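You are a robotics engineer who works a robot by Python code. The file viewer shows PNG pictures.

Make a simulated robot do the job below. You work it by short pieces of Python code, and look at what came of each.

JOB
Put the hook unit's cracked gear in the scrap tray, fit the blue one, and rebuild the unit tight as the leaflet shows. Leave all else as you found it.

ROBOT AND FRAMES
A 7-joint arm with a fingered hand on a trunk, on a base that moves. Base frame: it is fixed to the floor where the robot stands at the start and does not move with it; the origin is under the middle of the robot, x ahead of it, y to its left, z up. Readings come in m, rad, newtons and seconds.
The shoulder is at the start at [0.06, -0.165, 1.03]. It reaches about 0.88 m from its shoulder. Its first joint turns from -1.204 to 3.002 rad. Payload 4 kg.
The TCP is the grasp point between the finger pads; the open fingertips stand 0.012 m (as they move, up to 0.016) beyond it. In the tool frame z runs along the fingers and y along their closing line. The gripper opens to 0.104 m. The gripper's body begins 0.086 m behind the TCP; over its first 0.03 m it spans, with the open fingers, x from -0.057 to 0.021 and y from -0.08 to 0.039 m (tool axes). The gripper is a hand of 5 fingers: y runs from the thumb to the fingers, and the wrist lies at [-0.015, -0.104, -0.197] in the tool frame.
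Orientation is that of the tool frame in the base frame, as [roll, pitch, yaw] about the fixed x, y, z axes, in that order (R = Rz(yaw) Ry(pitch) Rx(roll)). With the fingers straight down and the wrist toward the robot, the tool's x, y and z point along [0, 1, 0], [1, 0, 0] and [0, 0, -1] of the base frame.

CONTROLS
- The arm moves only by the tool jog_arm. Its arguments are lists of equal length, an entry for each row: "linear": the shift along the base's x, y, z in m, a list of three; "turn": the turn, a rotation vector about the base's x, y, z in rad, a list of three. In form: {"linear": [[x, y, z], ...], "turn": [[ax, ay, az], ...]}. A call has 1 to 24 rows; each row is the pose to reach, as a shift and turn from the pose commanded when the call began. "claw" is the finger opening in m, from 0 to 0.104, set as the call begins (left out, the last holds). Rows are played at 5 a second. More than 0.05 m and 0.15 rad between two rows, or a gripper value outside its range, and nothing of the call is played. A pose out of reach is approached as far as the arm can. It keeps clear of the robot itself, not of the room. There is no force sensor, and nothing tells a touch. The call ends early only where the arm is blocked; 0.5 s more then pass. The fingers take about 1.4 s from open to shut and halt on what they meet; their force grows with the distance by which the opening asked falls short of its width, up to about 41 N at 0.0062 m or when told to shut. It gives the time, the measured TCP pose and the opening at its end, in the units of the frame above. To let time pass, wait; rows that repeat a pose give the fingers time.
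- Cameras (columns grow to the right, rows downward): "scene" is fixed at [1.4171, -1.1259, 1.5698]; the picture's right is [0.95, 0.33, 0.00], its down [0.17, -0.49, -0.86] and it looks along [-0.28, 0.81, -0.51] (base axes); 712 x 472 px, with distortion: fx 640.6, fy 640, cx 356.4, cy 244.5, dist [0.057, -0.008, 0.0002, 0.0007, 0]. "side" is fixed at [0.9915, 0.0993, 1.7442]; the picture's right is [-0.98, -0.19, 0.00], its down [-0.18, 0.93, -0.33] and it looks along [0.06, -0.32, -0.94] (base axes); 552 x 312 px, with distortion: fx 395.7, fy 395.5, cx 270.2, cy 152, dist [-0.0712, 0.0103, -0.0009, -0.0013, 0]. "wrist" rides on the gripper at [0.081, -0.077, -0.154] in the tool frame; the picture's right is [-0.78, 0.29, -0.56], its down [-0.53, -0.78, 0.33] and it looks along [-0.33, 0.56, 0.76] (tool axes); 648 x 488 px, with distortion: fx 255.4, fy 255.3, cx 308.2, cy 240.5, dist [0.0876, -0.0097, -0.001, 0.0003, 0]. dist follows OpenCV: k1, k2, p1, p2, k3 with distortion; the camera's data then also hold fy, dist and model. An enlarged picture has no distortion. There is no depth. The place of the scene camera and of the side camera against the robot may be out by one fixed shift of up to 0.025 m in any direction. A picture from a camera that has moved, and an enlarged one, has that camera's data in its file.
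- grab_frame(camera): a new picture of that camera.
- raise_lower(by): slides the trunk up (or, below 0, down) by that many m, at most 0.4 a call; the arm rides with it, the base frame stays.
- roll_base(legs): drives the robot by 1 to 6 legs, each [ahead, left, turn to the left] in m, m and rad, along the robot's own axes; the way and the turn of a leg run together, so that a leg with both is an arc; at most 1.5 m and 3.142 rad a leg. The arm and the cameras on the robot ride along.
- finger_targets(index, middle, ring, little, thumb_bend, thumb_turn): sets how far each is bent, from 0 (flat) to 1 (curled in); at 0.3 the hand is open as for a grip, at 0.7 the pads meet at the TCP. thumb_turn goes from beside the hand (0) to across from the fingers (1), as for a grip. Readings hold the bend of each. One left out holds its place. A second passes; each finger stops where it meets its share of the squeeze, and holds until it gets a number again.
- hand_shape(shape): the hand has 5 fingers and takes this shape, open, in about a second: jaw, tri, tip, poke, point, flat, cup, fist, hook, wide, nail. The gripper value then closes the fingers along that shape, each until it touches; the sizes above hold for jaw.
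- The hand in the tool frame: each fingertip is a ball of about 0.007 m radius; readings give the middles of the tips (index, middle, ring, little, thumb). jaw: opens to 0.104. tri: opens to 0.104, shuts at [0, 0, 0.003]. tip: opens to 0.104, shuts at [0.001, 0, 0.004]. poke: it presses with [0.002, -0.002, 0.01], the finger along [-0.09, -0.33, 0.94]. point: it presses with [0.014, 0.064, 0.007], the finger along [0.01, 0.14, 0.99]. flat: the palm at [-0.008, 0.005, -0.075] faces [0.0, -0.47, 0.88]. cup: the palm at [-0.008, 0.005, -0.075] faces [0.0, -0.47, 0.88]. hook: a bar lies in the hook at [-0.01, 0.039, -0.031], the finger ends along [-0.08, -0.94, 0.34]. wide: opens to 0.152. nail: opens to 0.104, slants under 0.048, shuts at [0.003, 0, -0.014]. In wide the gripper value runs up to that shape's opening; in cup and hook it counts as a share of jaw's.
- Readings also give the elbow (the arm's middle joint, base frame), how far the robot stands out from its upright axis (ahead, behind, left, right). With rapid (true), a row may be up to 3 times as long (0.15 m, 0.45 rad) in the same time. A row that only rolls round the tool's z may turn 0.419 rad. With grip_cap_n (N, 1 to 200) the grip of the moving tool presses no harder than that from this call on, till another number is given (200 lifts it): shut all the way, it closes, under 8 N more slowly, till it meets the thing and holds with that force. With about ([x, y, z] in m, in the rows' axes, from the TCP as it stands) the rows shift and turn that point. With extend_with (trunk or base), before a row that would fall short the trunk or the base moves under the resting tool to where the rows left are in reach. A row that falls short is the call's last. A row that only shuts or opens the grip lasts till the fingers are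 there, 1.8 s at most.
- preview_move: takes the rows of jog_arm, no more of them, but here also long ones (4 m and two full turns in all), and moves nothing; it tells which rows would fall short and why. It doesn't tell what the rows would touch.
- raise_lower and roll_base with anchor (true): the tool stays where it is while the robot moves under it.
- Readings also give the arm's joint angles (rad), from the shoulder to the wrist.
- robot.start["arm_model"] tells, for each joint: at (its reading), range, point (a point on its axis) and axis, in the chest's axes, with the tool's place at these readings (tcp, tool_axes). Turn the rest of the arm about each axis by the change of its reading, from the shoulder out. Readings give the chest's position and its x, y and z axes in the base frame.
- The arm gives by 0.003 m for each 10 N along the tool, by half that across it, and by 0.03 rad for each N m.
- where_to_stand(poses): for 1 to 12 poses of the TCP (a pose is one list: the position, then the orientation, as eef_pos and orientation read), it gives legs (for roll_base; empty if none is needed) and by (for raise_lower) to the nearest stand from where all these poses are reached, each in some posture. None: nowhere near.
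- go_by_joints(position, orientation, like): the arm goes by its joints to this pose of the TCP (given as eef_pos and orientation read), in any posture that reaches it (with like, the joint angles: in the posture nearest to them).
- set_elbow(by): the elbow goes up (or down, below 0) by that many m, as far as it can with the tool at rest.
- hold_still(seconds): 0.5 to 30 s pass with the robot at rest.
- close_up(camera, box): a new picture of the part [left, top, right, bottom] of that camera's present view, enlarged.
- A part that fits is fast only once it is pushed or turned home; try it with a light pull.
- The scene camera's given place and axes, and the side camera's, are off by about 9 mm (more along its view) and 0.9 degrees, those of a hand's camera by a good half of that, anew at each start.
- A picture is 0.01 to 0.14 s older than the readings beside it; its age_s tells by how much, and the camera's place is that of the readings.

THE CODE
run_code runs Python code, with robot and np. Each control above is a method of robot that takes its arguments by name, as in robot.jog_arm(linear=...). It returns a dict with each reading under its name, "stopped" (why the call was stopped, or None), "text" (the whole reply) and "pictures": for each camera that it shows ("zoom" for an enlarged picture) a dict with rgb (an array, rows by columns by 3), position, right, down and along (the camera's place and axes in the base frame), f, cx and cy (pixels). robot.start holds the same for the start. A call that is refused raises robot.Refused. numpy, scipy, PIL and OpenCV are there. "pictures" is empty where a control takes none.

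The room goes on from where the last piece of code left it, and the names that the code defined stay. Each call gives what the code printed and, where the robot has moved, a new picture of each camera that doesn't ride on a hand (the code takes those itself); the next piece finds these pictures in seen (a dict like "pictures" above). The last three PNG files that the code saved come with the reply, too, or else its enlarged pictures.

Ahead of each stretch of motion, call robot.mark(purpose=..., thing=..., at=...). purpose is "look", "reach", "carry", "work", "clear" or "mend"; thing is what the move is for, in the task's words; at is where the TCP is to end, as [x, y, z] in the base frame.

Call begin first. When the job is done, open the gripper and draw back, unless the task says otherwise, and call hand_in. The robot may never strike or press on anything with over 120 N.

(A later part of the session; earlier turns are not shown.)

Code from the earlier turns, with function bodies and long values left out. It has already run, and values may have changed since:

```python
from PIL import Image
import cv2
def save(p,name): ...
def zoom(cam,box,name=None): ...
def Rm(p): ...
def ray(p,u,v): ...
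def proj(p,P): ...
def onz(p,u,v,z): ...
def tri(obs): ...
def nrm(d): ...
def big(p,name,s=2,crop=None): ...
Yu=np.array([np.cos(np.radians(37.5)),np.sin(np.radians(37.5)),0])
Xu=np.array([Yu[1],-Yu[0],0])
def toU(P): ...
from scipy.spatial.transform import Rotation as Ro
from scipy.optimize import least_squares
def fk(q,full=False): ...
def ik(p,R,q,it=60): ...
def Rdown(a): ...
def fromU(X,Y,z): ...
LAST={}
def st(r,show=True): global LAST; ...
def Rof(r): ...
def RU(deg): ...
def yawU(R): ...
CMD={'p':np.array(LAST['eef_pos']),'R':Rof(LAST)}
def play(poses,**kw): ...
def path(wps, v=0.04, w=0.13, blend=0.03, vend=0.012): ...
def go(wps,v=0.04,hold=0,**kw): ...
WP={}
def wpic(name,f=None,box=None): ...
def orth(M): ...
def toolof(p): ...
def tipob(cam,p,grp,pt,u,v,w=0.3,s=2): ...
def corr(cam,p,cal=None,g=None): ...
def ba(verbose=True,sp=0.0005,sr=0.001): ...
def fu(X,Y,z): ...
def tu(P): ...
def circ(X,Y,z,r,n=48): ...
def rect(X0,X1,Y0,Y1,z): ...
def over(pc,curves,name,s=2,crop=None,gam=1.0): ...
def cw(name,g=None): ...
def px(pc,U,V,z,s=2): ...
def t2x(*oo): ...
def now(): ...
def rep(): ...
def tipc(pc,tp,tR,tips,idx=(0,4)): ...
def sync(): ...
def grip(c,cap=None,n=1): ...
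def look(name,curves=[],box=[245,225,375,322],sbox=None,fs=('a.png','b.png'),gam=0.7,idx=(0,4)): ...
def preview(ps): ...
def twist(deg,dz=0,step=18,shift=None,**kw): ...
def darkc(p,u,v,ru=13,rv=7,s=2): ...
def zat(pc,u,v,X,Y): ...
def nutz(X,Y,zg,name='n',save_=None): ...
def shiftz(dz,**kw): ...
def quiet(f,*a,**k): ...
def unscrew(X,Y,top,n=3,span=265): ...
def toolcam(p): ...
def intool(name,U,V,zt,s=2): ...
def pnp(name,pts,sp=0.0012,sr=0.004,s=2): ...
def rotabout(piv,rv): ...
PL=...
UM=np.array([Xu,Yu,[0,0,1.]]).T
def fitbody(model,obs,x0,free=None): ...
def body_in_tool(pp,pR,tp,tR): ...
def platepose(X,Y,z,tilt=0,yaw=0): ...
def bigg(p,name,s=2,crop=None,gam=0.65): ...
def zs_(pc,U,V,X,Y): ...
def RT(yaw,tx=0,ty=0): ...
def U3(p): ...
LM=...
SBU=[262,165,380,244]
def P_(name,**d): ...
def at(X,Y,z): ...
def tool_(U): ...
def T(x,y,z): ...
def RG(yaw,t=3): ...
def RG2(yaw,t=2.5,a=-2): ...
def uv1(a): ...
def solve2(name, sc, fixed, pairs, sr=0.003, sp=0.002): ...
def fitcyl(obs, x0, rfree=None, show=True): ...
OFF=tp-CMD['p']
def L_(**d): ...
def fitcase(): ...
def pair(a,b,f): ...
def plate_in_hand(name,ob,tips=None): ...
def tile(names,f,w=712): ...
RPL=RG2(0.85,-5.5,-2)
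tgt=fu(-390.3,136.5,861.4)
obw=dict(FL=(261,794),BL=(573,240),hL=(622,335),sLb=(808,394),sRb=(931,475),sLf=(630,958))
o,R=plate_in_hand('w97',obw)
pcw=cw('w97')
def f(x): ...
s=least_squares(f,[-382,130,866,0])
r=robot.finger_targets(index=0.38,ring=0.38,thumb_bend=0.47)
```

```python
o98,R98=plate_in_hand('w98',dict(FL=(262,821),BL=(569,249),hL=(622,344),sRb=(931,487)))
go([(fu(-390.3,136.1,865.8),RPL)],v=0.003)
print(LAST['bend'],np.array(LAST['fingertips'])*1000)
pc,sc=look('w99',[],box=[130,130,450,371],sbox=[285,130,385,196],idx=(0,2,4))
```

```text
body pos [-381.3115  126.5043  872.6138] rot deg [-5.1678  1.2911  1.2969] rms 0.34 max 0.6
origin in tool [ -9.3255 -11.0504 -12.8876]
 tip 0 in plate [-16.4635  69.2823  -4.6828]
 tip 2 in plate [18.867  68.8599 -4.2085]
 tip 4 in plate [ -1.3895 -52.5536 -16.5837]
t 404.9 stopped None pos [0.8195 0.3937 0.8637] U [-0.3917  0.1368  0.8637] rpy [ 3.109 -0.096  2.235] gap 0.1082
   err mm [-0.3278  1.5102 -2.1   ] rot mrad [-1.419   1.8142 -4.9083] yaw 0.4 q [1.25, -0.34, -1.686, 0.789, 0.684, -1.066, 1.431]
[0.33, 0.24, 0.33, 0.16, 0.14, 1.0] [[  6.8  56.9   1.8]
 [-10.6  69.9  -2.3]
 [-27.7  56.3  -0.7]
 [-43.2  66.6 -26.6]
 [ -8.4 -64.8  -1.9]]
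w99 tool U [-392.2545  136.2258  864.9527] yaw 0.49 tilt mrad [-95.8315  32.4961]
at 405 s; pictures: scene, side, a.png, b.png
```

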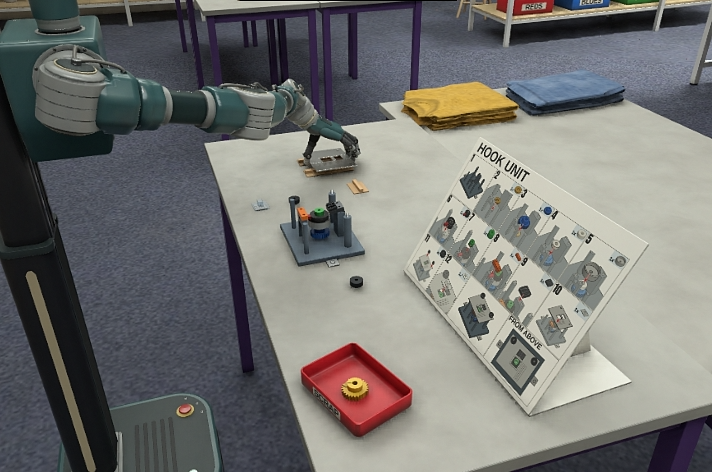

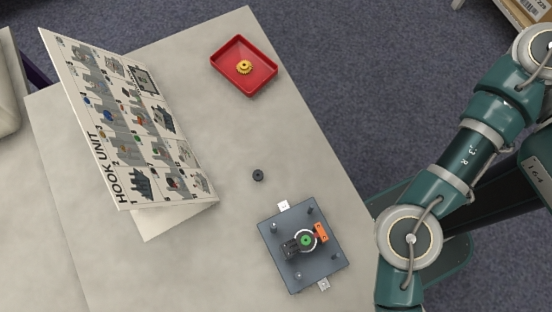

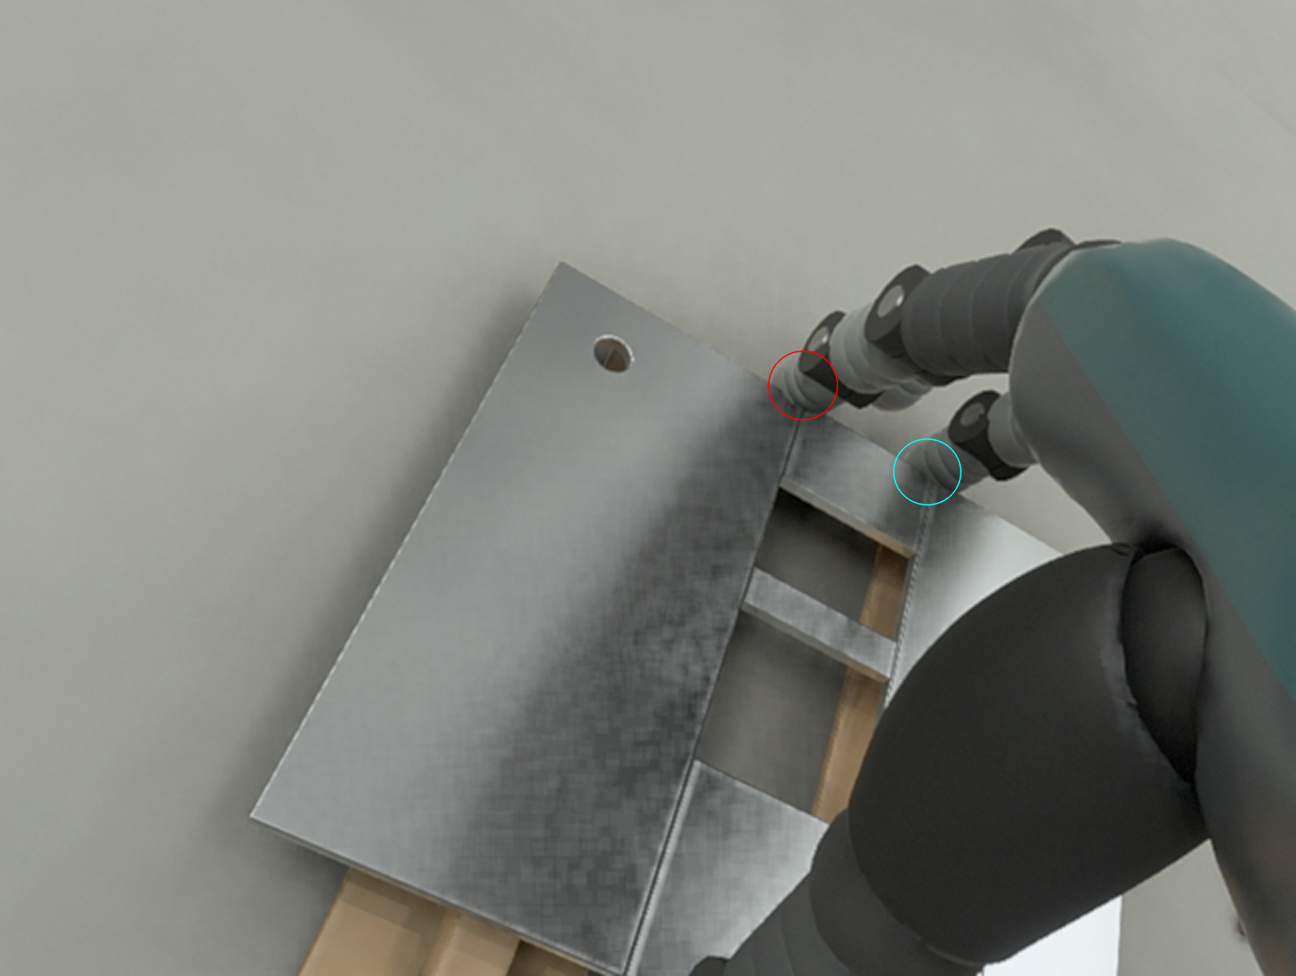

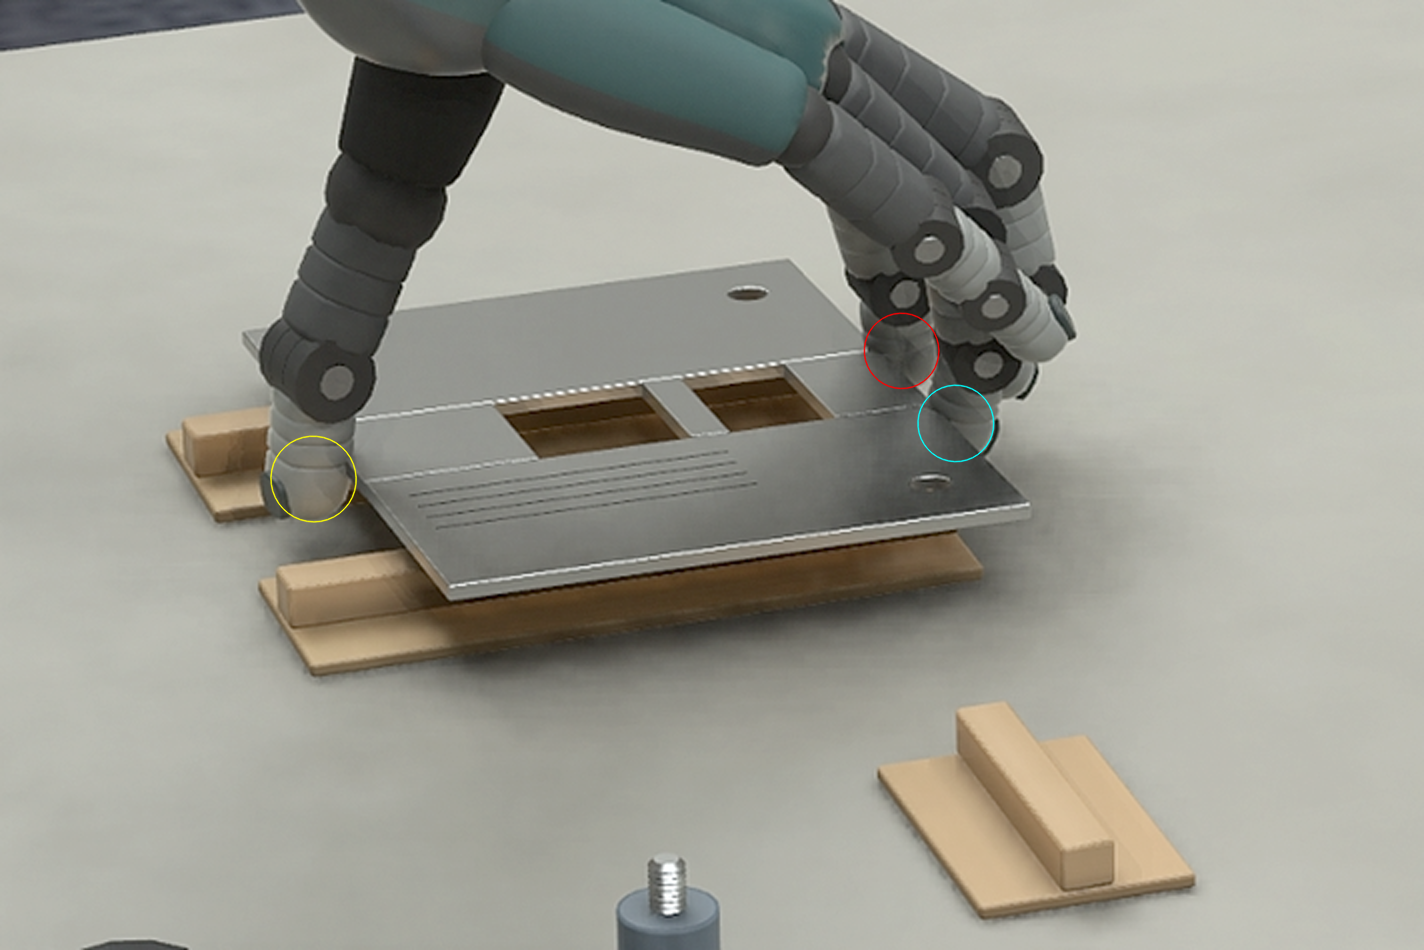

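```python
obs=dict(FL=(243,331),BL=(789,259),hL=(748,292),hR=(930,482),BR=(1029,504),FR=(449,586),sRf=(365,482))
obw=dict(FL=(251,815),BL=(561,261),hL=(613,353),sLf=(624,974),sRb=(931,488))
sc=corr('s',WP['w99s']);pc=cw('w99')
p1,R1=fitbody(PL,[(sc,obs)],[-384,130,868,0,0,0])
p0,R0=fitbody(PL,[(corr('s',WP['w98s']),dict(FL=(240,330),BL=(783,250),hL=(744,288),hR=(936,510),BR=(1035,534),FR=(458,627),sRf=(372,505)))],[-384,130,868,0,0,0])
for k in ['FL','BL','FR','BR']: print(k,(R1@np.array(PL[k])+p1)-(R0@np.array(PL[k])+p0))
for X in (-42,-30,30): print(X,[( (R1@np.array([X,Y,0])+p1)-(R0@np.array([X,Y,0])+p0))[2].round(2) for Y in (-51,59)])
o,R=plate_in_hand('w99',obw)
tp,tR=toolof(WP['w99']);print(UM.T@tR@R)
```

```text
body pos [-380.4222  128.0548  869.1604] rot deg [-0.472  -3.3339  0.7002] rms 0.33 max 0.7
body pos [-380.5565  128.4193  865.9753] rot deg [ 0.0626 -0.0034  1.5647] rms 0.43 max 0.8
FL [-0.5538  0.7032 -0.5408]
BL [ 1.1527  0.7327 -1.6183]
FR [-0.7568 -1.4595  7.9081]
BR [ 0.9497 -1.43    6.8307]
-42 [np.float64(1.24), np.float64(0.18)]
-30 [np.float64(1.94), np.float64(0.87)]
30 [np.float64(5.42), np.float64(4.35)]
body pos [-381.6346  127.2489  868.8195] rot deg [-1.2109 -2.2807  0.5301] rms 1.05 max 2.2
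origin in tool [-10.0966  -8.9325  -5.1564]
 tip 0 in plate [-17.5163  66.0301  -1.0027]
 tip 2 in plate [17.0039 65.4641 -3.2148]
 tip 4 in plate [ -2.2598 -55.6144  -6.0489]
[[ 0.9992 -0.0088 -0.0399]
 [ 0.0097  0.9997  0.0209]
 [ 0.0397 -0.0213  0.999 ]]
at 405 s; pictures: none, as the robot has not moved
```

```python
RPL2=Ro.from_rotvec(Yu*np.radians(3.3)).as_matrix()@RPL
go([(fu(-390.3,136.1,871.0),RPL2)],v=0.004)
print(LAST['bend'],np.array(LAST['fingertips'])*1000)
pc,sc=look('w100',[],box=[130,130,450,371],sbox=[285,130,385,196],idx=(0,2,4))
```

```text
t 405.9 stopped None pos [0.8196 0.3937 0.87  ] U [-0.3916  0.1368  0.87  ] rpy [ 3.109 -0.152  2.235] gap 0.1082
   err mm [-0.2278  1.5102 -1.    ] rot mrad [-3.1863  1.4894 -4.754 ] yaw 0.3 q [1.253, -0.295, -1.667, 0.86, 0.674, -1.052, 1.471]
[0.33, 0.24, 0.33, 0.16, 0.14, 1.0] [[  6.8  56.9   1.8]
 [-10.6  69.9  -2.3]
 [-27.7  56.3  -0.7]
 [-43.2  66.6 -26.6]
 [ -8.4 -64.8  -1.9]]
w100 tool U [-390.9626  135.2554  870.8665] yaw 0.27 tilt mrad [-152.5708   31.3775]
at 406 s; pictures: scene, side, a.png, b.png
```

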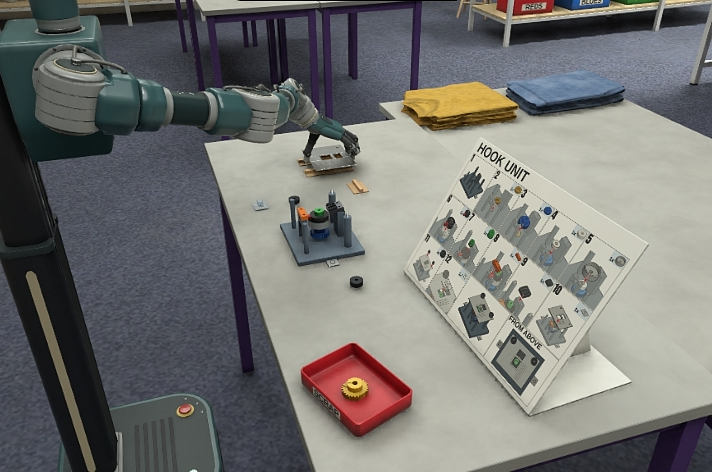

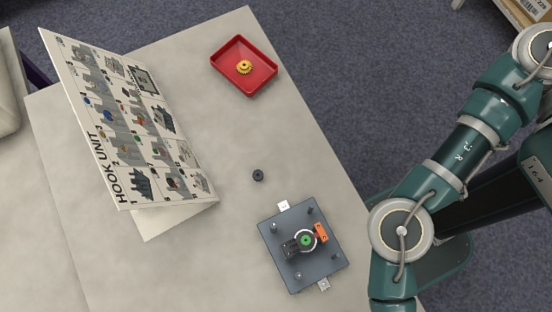

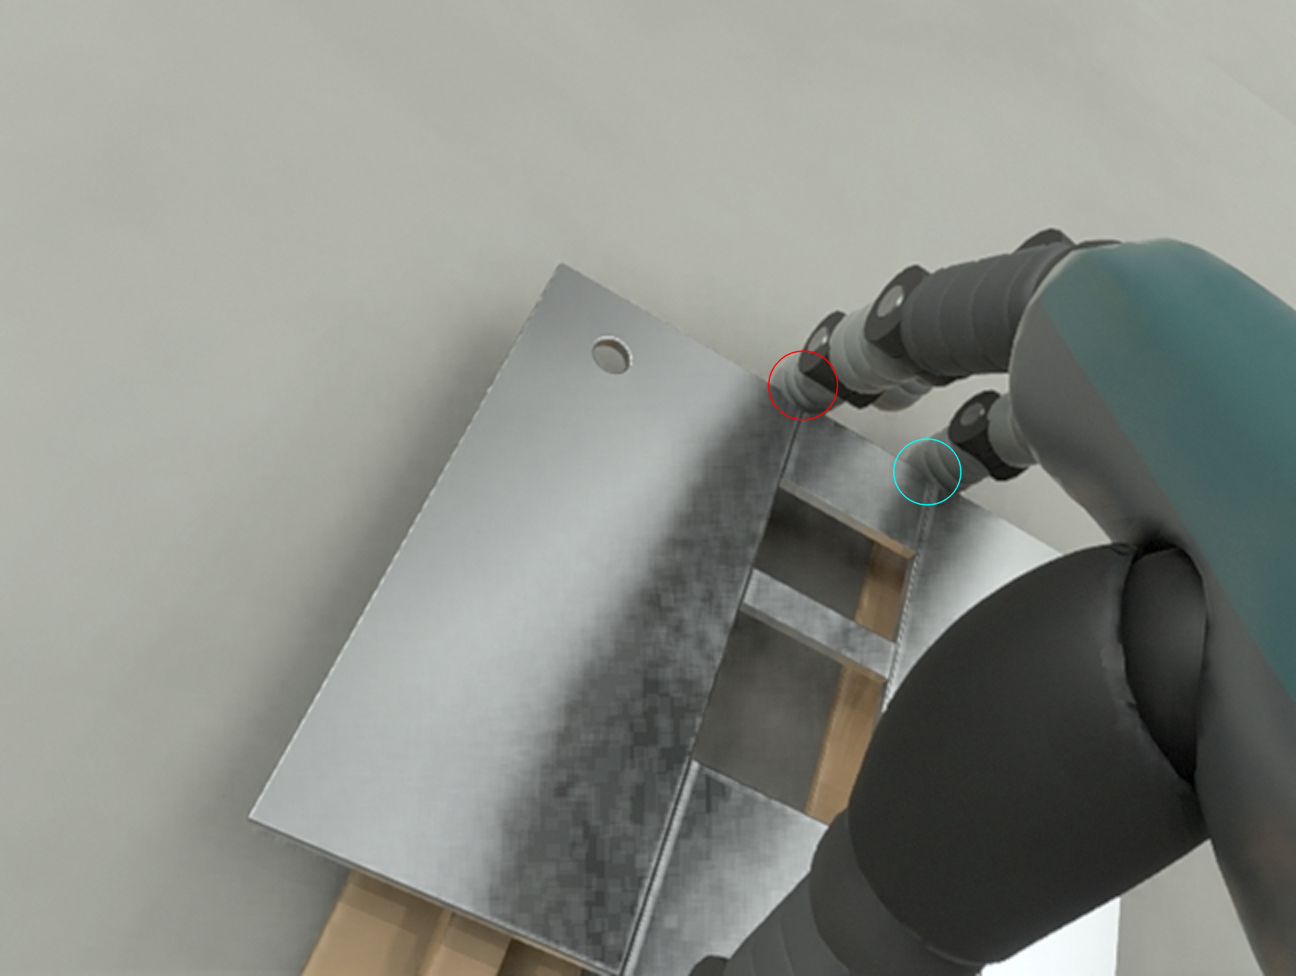

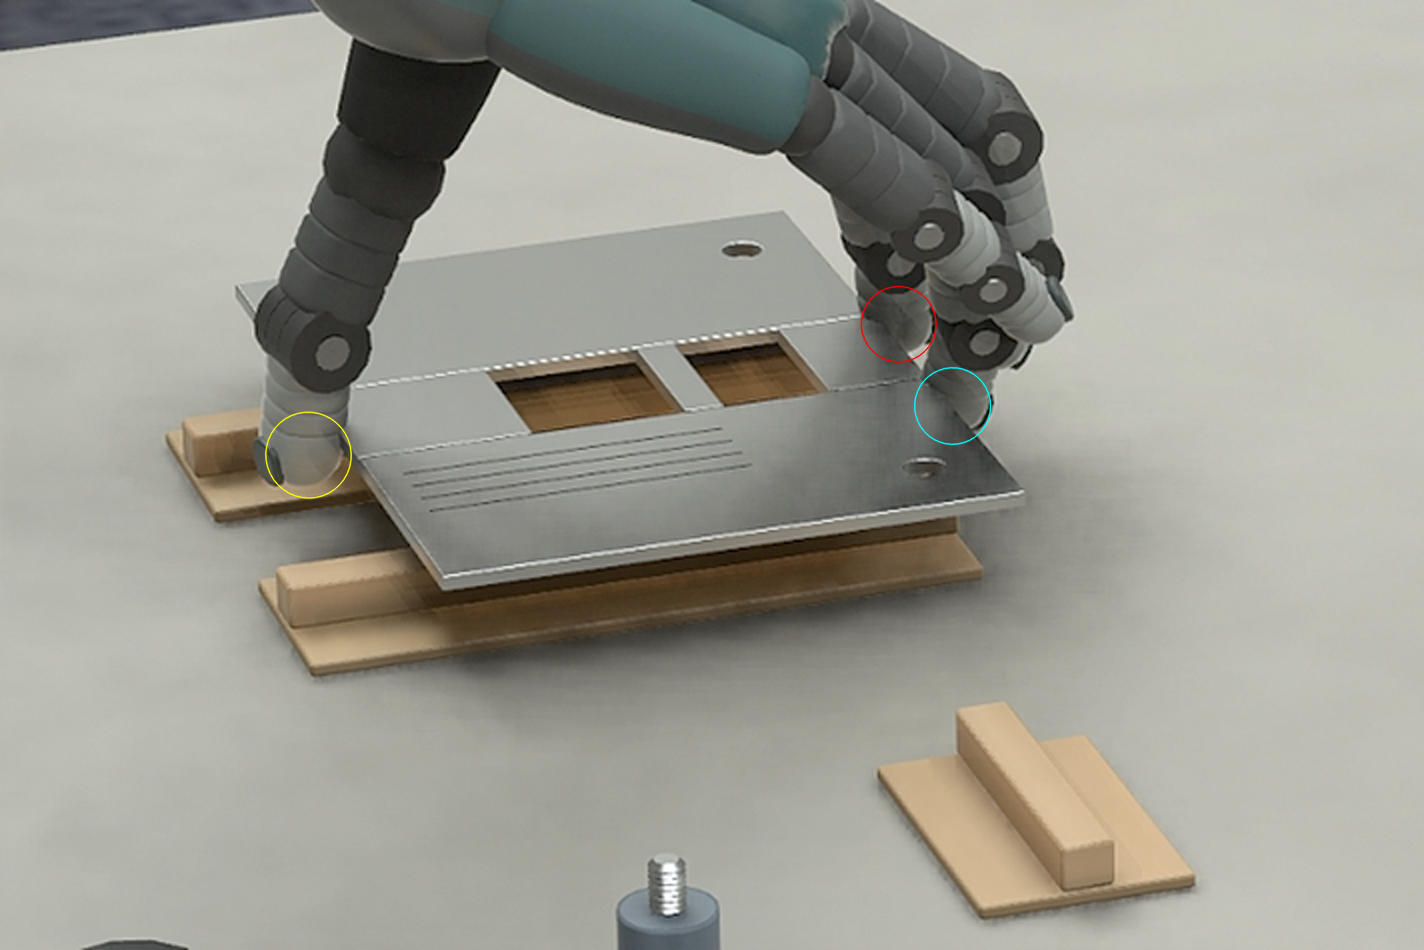

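```python
obs=dict(FL=(236,286),BL=(783,211),hL=(742,248),hR=(924,466),BR=(1023,492),FR=(441,578),sRf=(359,457))
obw=dict(FL=(249,817),BL=(560,263),hL=(612,355),sLf=(622,975),sRb=(931,488))
sc=corr('s',WP['w100s']);pc=cw('w100')
p2,R2=fitbody(PL,[(sc,obs)],[-384,130,868,0,0,0])
print('rel to flat',p2-p0,np.degrees(Ro.from_matrix(R2@R0.T).as_rotvec()))
# plate true pose: scene pose corrected by the offset seen while it lay flat
off=np.array([-384.4,131.4,864.5])-np.array([-381.4871,130.5793,865.9473])
pt=p2+off;print('plate true',pt,'minus CMD',pt-tu(CMD['p']))
pW,RW=fitbody(PL,[(pc,obw)],list(pt)+[0,0,0])
tp,tR=toolof(WP['w100'])
def f(x):
    r=[]
    for k,(U,V) in obw.items(): r+=list(proj(pc,fu(*(R2@np.array(PL[k],float)+x)))[0]-uv1((U,V)))
    return r
s=least_squares(f,pt);print('wrist w scene rot',s.x,np.sqrt(np.mean(s.fun**2)),'minus tool',s.x-tu(tp))
oPL,RPLh=body_in_tool(s.x,R2,tp,tR);print(oPL)
tips=np.array(LAST['fingertips'])*1000
for i in (0,2,4): print(i,RPLh.T@(tips[i]-oPL))
print(OFF, LM)
```

```text
body pos [-381.2204  127.2067  874.8953] rot deg [-0.103  -0.3279  0.5771] rms 0.45 max 0.8
rel to flat [-0.6639 -1.2126  8.92  ] [-0.1612 -0.3262 -0.9877]
plate true [-384.1333  128.0274  873.448 ] minus CMD [ 6.1667 -8.0726  2.448 ]
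body pos [-380.1876  126.1108  873.9084] rot deg [-1.0536  0.5706  0.4349] rms 0.98 max 2.0
wrist w scene rot [-380.0594  126.5104  873.4275] 1.3040720262950551 minus tool [10.9032 -8.745   2.5609]
[-10.3014  -8.7084  -4.4676]
0 [-17.5114  65.7877  -1.2351]
2 [16.9467 65.0987 -4.239 ]
4 [ -2.5948 -55.9685  -4.1556]
[-0.0039  0.0053  0.0003] {'studL': array([0.952 , 0.0722, 0.9413]), 'studR': array([ 1.0202, -0.0166,  0.9413]), 'postFL': array([0.8805, 0.0173, 0.9329]), 'postFR': array([ 0.9486, -0.0715,  0.9329]), 'boltL': array([0.8901, 0.0768, 0.8576]), 'boltR': array([ 1.0086, -0.0772,  0.8575]), 'r3fl': array([0.9087, 0.2836, 0.8527]), 'r3bl': array([0.9399, 0.3076, 0.8529]), 'r3br': array([0.9763, 0.2605, 0.8526]), 'r3fr': array([0.9451, 0.2368, 0.8526]), 'pinL': array([0.9791, 0.0337, 0.9306]), 'pinR': array([0.99  , 0.0196, 0.9306]), 'gpL': array([ 0.9131, -0.0117,  0.9284]), 'gpR': array([ 0.929 , -0.0323,  0.9284]), 'shaft': array([0.9494, 0.0005, 0.9002]), 'gFL': array([ 0.9051, -0.0108,  0.9205]), 'legR': array([ 0.9281, -0.0396,  0.8626]), 'legL': array([ 0.9078, -0.0138,  0.8626])}
at 406 s; pictures: none, as the robot has not moved
```

```python
RPU=Ro.from_rotvec(Yu*np.radians(0.3)+Xu*np.radians(0.1)+np.array([0,0,np.radians(-0.6)])).as_matrix()@RPL2
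hov=fu(-8.4,8.7,949.0)
wps=[(fu(-385,134,900),RPU,0.015),(fu(-345,120,945),RPU),(fu(-270,95,972),RPU),(fu(-60,24,972),RPU),(fu(-15,10.5,964),RPU,0.015),(hov,RPU,0.006)]
r=preview([(w[0],w[1]) for w in wps])
robot.mark(purpose='carry',thing='top plate',at=[float(a) for a in fu(-8.4,8.7,933)])
go(wps,v=0.03)
print(LAST['bend'],np.array(LAST['fingertips'])*1000)
pc,sc=look('w101',[],box=[130,130,450,371],sbox=SBU,idx=(0,2,4))
```

```text
every row is in reach
fingertips at the last pose, as now bent (base frame): [[0.992, 0.053, 0.949], [1.013, 0.046, 0.951], [1.012, 0.025, 0.947], [1.032, 0.016, 0.97], [0.904, -0.033, 0.946]]
t 411.0 stopped None pos [0.9516 0.0133 0.9474] U [-0.0095  0.01    0.9474] rpy [ 3.106 -0.163  2.227] gap 0.0803
   err mm [ 0.3594  1.6481 -1.6   ] rot mrad [ 2.1179  4.1268 -2.7287] yaw -0.2 q [1.285, 0.993, -1.581, 2.227, 0.642, -1.161, 1.466]
[0.39, 0.24, 0.41, 0.16, 0.37, 1.0] [[  5.8  46.8   4.4]
 [-10.6  69.9  -2.3]
 [-28.3  45.9  -1. ]
 [-43.2  66.6 -26.6]
 [ -9.8 -48.4   2.5]]
w101 tool U [ -9.2291   8.8158 949.6572] yaw -0.08 tilt mrad [-162.2189   34.0056]
at 411 s; pictures: scene, side, a.png, b.png
```

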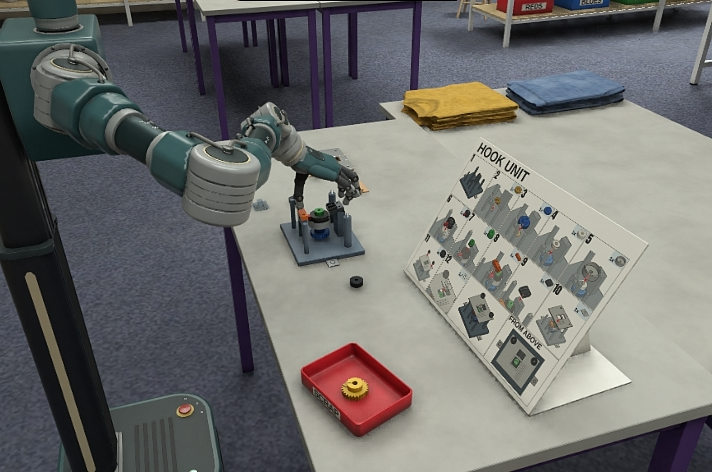

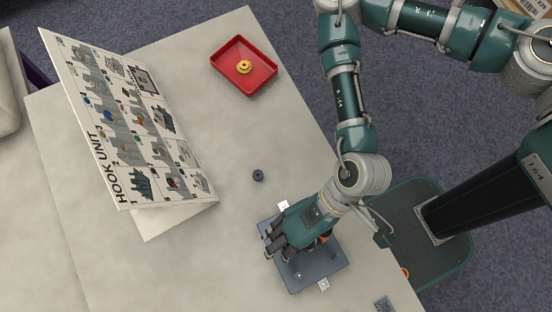

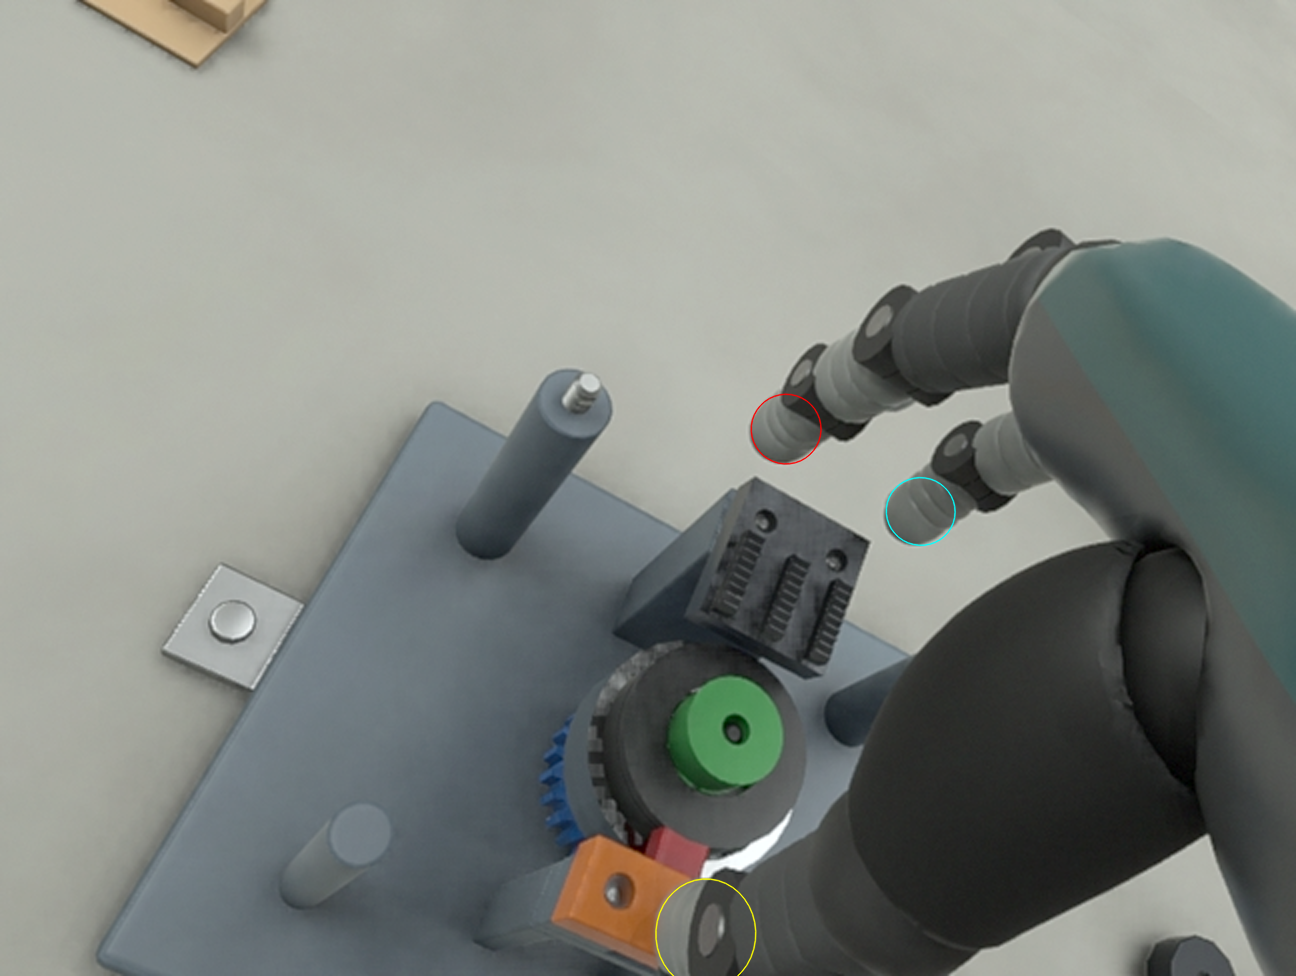

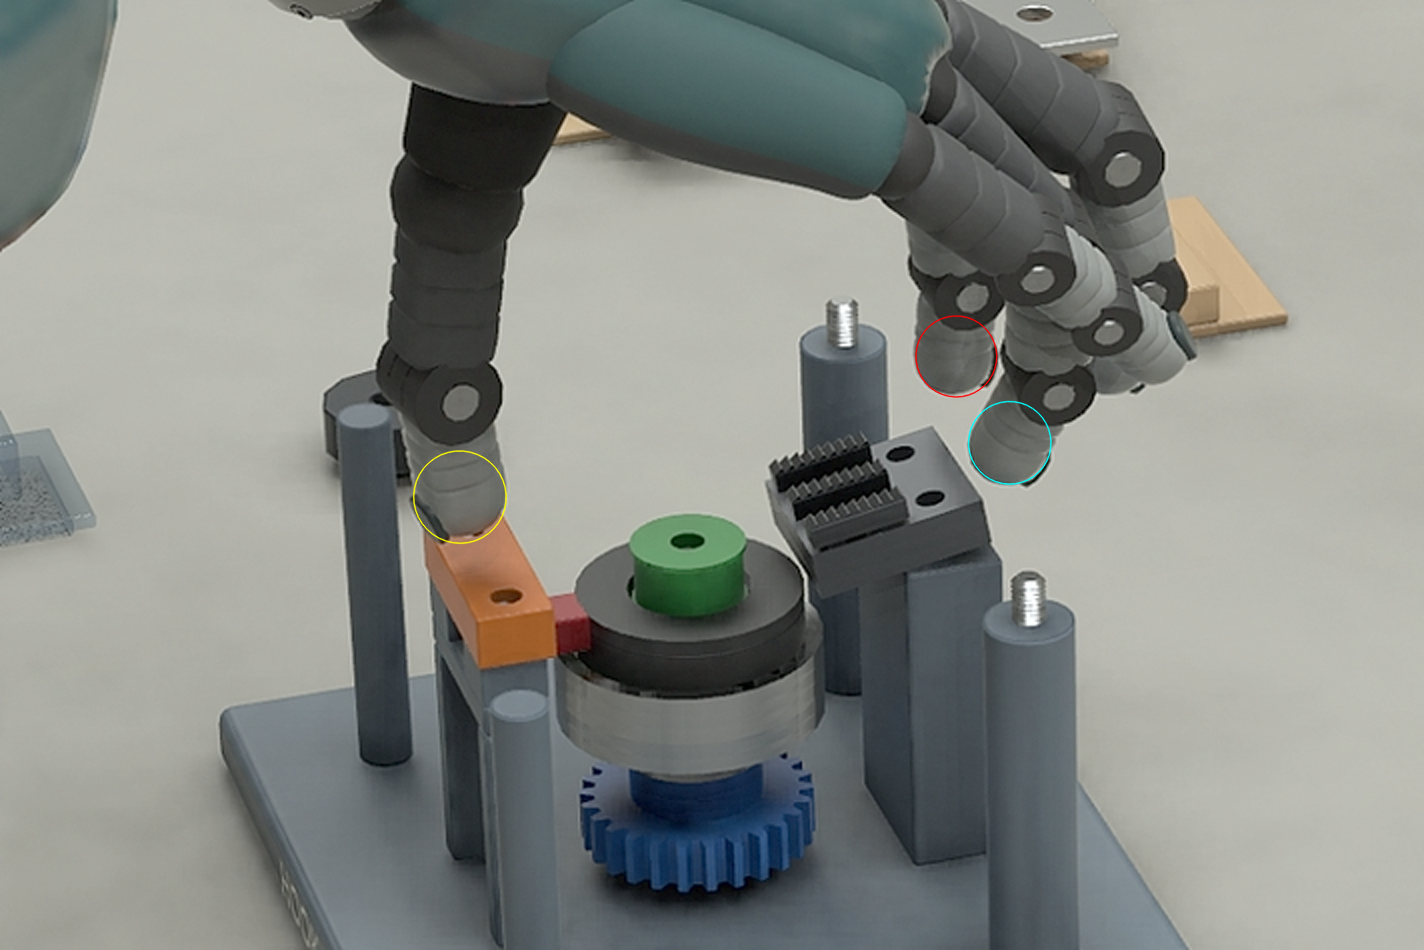

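```python
s=zoom('scene',[285,130,385,196]);WP['s102']=s;sc=corr('s',s);over(sc,[],'a.png',gam=0.7)
p=wpic('w102');save(p,'b.png')
p=wpic('w102z',box=[0,0,200,150]);over(cw('w102z'),[],'c.png',gam=0.7)
```

```text
at 411 s; pictures: a.png, b.png, c.png
```

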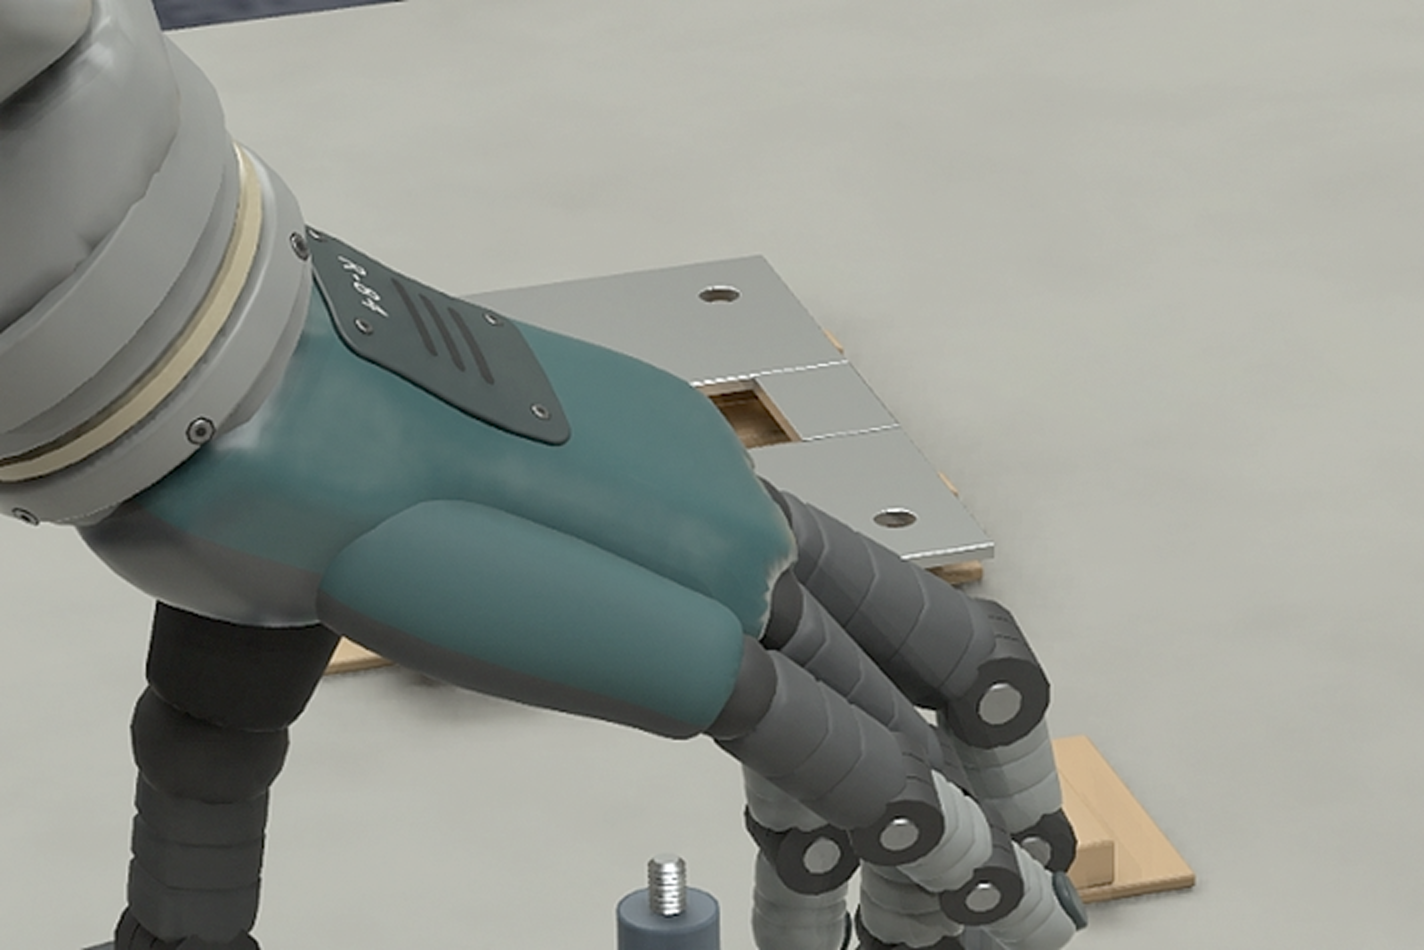

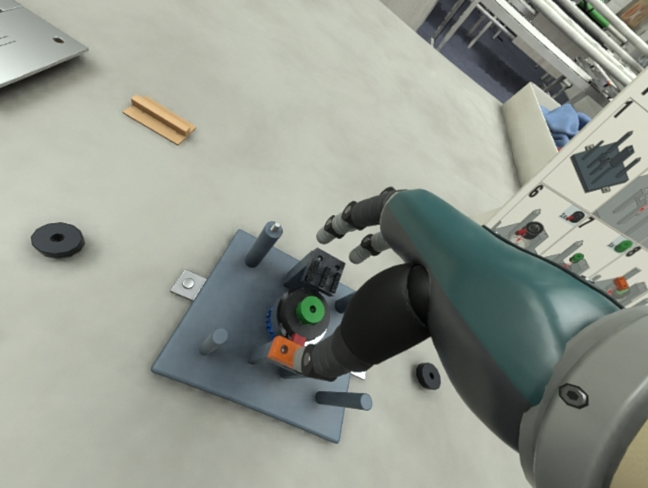

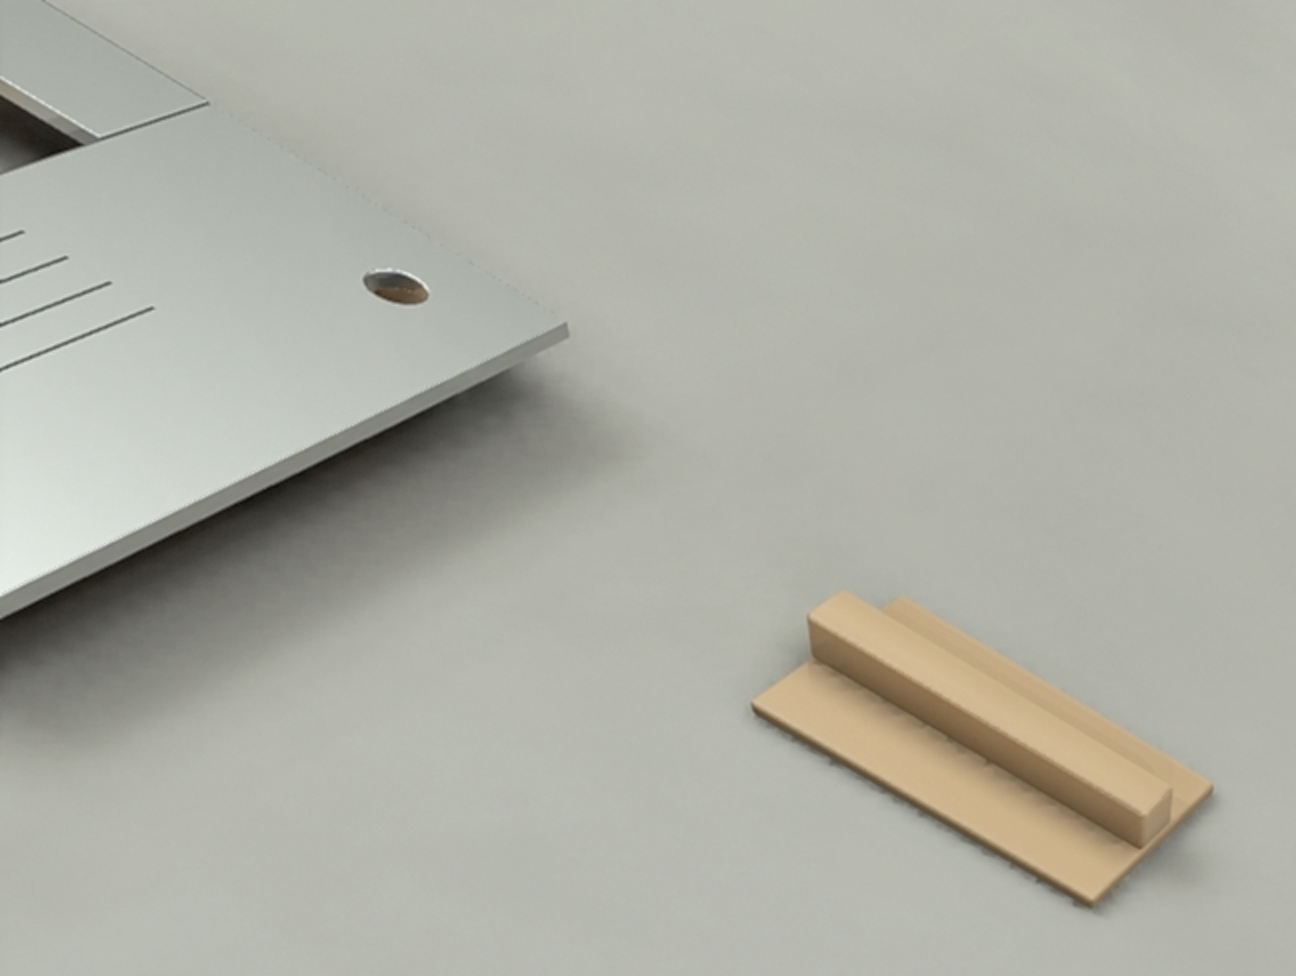

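```python
sc=corr('s',WP['s102'])
ob=dict(BL=(763,255),hL=(719,294),sLb=(848,361),sRb=(902,426),hR=(895,518),BR=(994,543))
def flatfit(sc,ob,z=864.5):
    def f(x):
        r=[]
        for k,(U,V) in ob.items(): r+=list(proj(sc,fu(*(Ro.from_rotvec([0,0,x[2]]).as_matrix()@np.array(PL[k],float)+[x[0],x[1],z])))[0]-uv1((U,V)))
        return r
    s=least_squares(f,[-384,130,0]);print('flat',s.x[:2],'yaw',np.degrees(s.x[2]),'rms',np.sqrt(np.mean(s.fun**2)));return s.x
xP=flatfit(sc,ob)
x98=flatfit(corr('s',WP['w98s']),dict(FL=(240,330),BL=(783,250),hL=(744,288),hR=(936,510),BR=(1035,534),FR=(458,627),sRf=(372,505)))
sc7=corr('s',WP['w97s']);x97=flatfit(sc7,dict(BL=(799,247),hL=(758,286),hR=(942,508),BR=(1042,533),FR=(462,624),sLb=(889,353),sRb=(941,418),sRf=(379,499)))
def inpl(P,x): return Ro.from_rotvec([0,0,-x[2]]).as_matrix()@(P-[x[0],x[1],864.5])
for nm,a in dict(winLf=(507,408),winLb=(657,392),winRf=(551,474),winRb=(704,454),slotLf=(692,385),slotLb=(797,369),slotRf=(740,449),slotRb=(848,432)).items(): print(nm,inpl(px(sc7,*a,864.5),x97))
def crop(n,box,s=5):
    im=WP[n]['rgb'];im=(255*(im/255.)**0.7).astype(np.uint8);c=im[box[1]:box[3],box[0]:box[2]];c=cv2.resize(c,(400,520),interpolation=cv2.INTER_CUBIC);cv2.putText(c,n,(5,20),0,0.7,(255,0,0),2);return c
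def around(n,i,w=100):
    nm=n[:-1];tp,tR=toolof(WP[nm]);u,v=proj(corr('s',WP[n]),tp+tR@WP[nm]['tips'][i])[0];u=int(u);v=int(v);return crop(n,[u-w//2,v-int(w*0.95),u+w//2,v+int(w*0.35)])
L=['w21s','w25s','w27s','w29s','w30s','w93s','w94s','w100s']
Image.fromarray(np.vstack([np.hstack([around(n,4) for n in L[:4]]),np.hstack([around(n,4) for n in L[4:]])])).save('a.png')
Image.fromarray(np.vstack([np.hstack([around(n,2) for n in L[:4]]),np.hstack([around(n,2) for n in L[4:]])])).save('b.png')
```

```text
flat [-384.205   122.8649] yaw 0.12046553032122355 rms 0.5094517950628638
flat [-383.7772  129.3243] yaw 1.5849593954617083 rms 0.4991185944530965
flat [-384.7438  131.5494] yaw 0.7342955680727711 rms 0.5977403113573221
winLf [-16.7625 -16.8528   0.    ]
winLb [-14.0906  12.311    0.    ]
winRf [ 15.6823 -17.7716   0.    ]
winRb [16.85   12.0317  0.    ]
slotLf [-14.9556  19.611    0.    ]
slotLb [-15.2719  40.904    0.    ]
slotRf [16.9961 19.1223  0.    ]
slotRb [16.5476 40.7776  0.    ]
at 411 s; pictures: a.png, b.png
```

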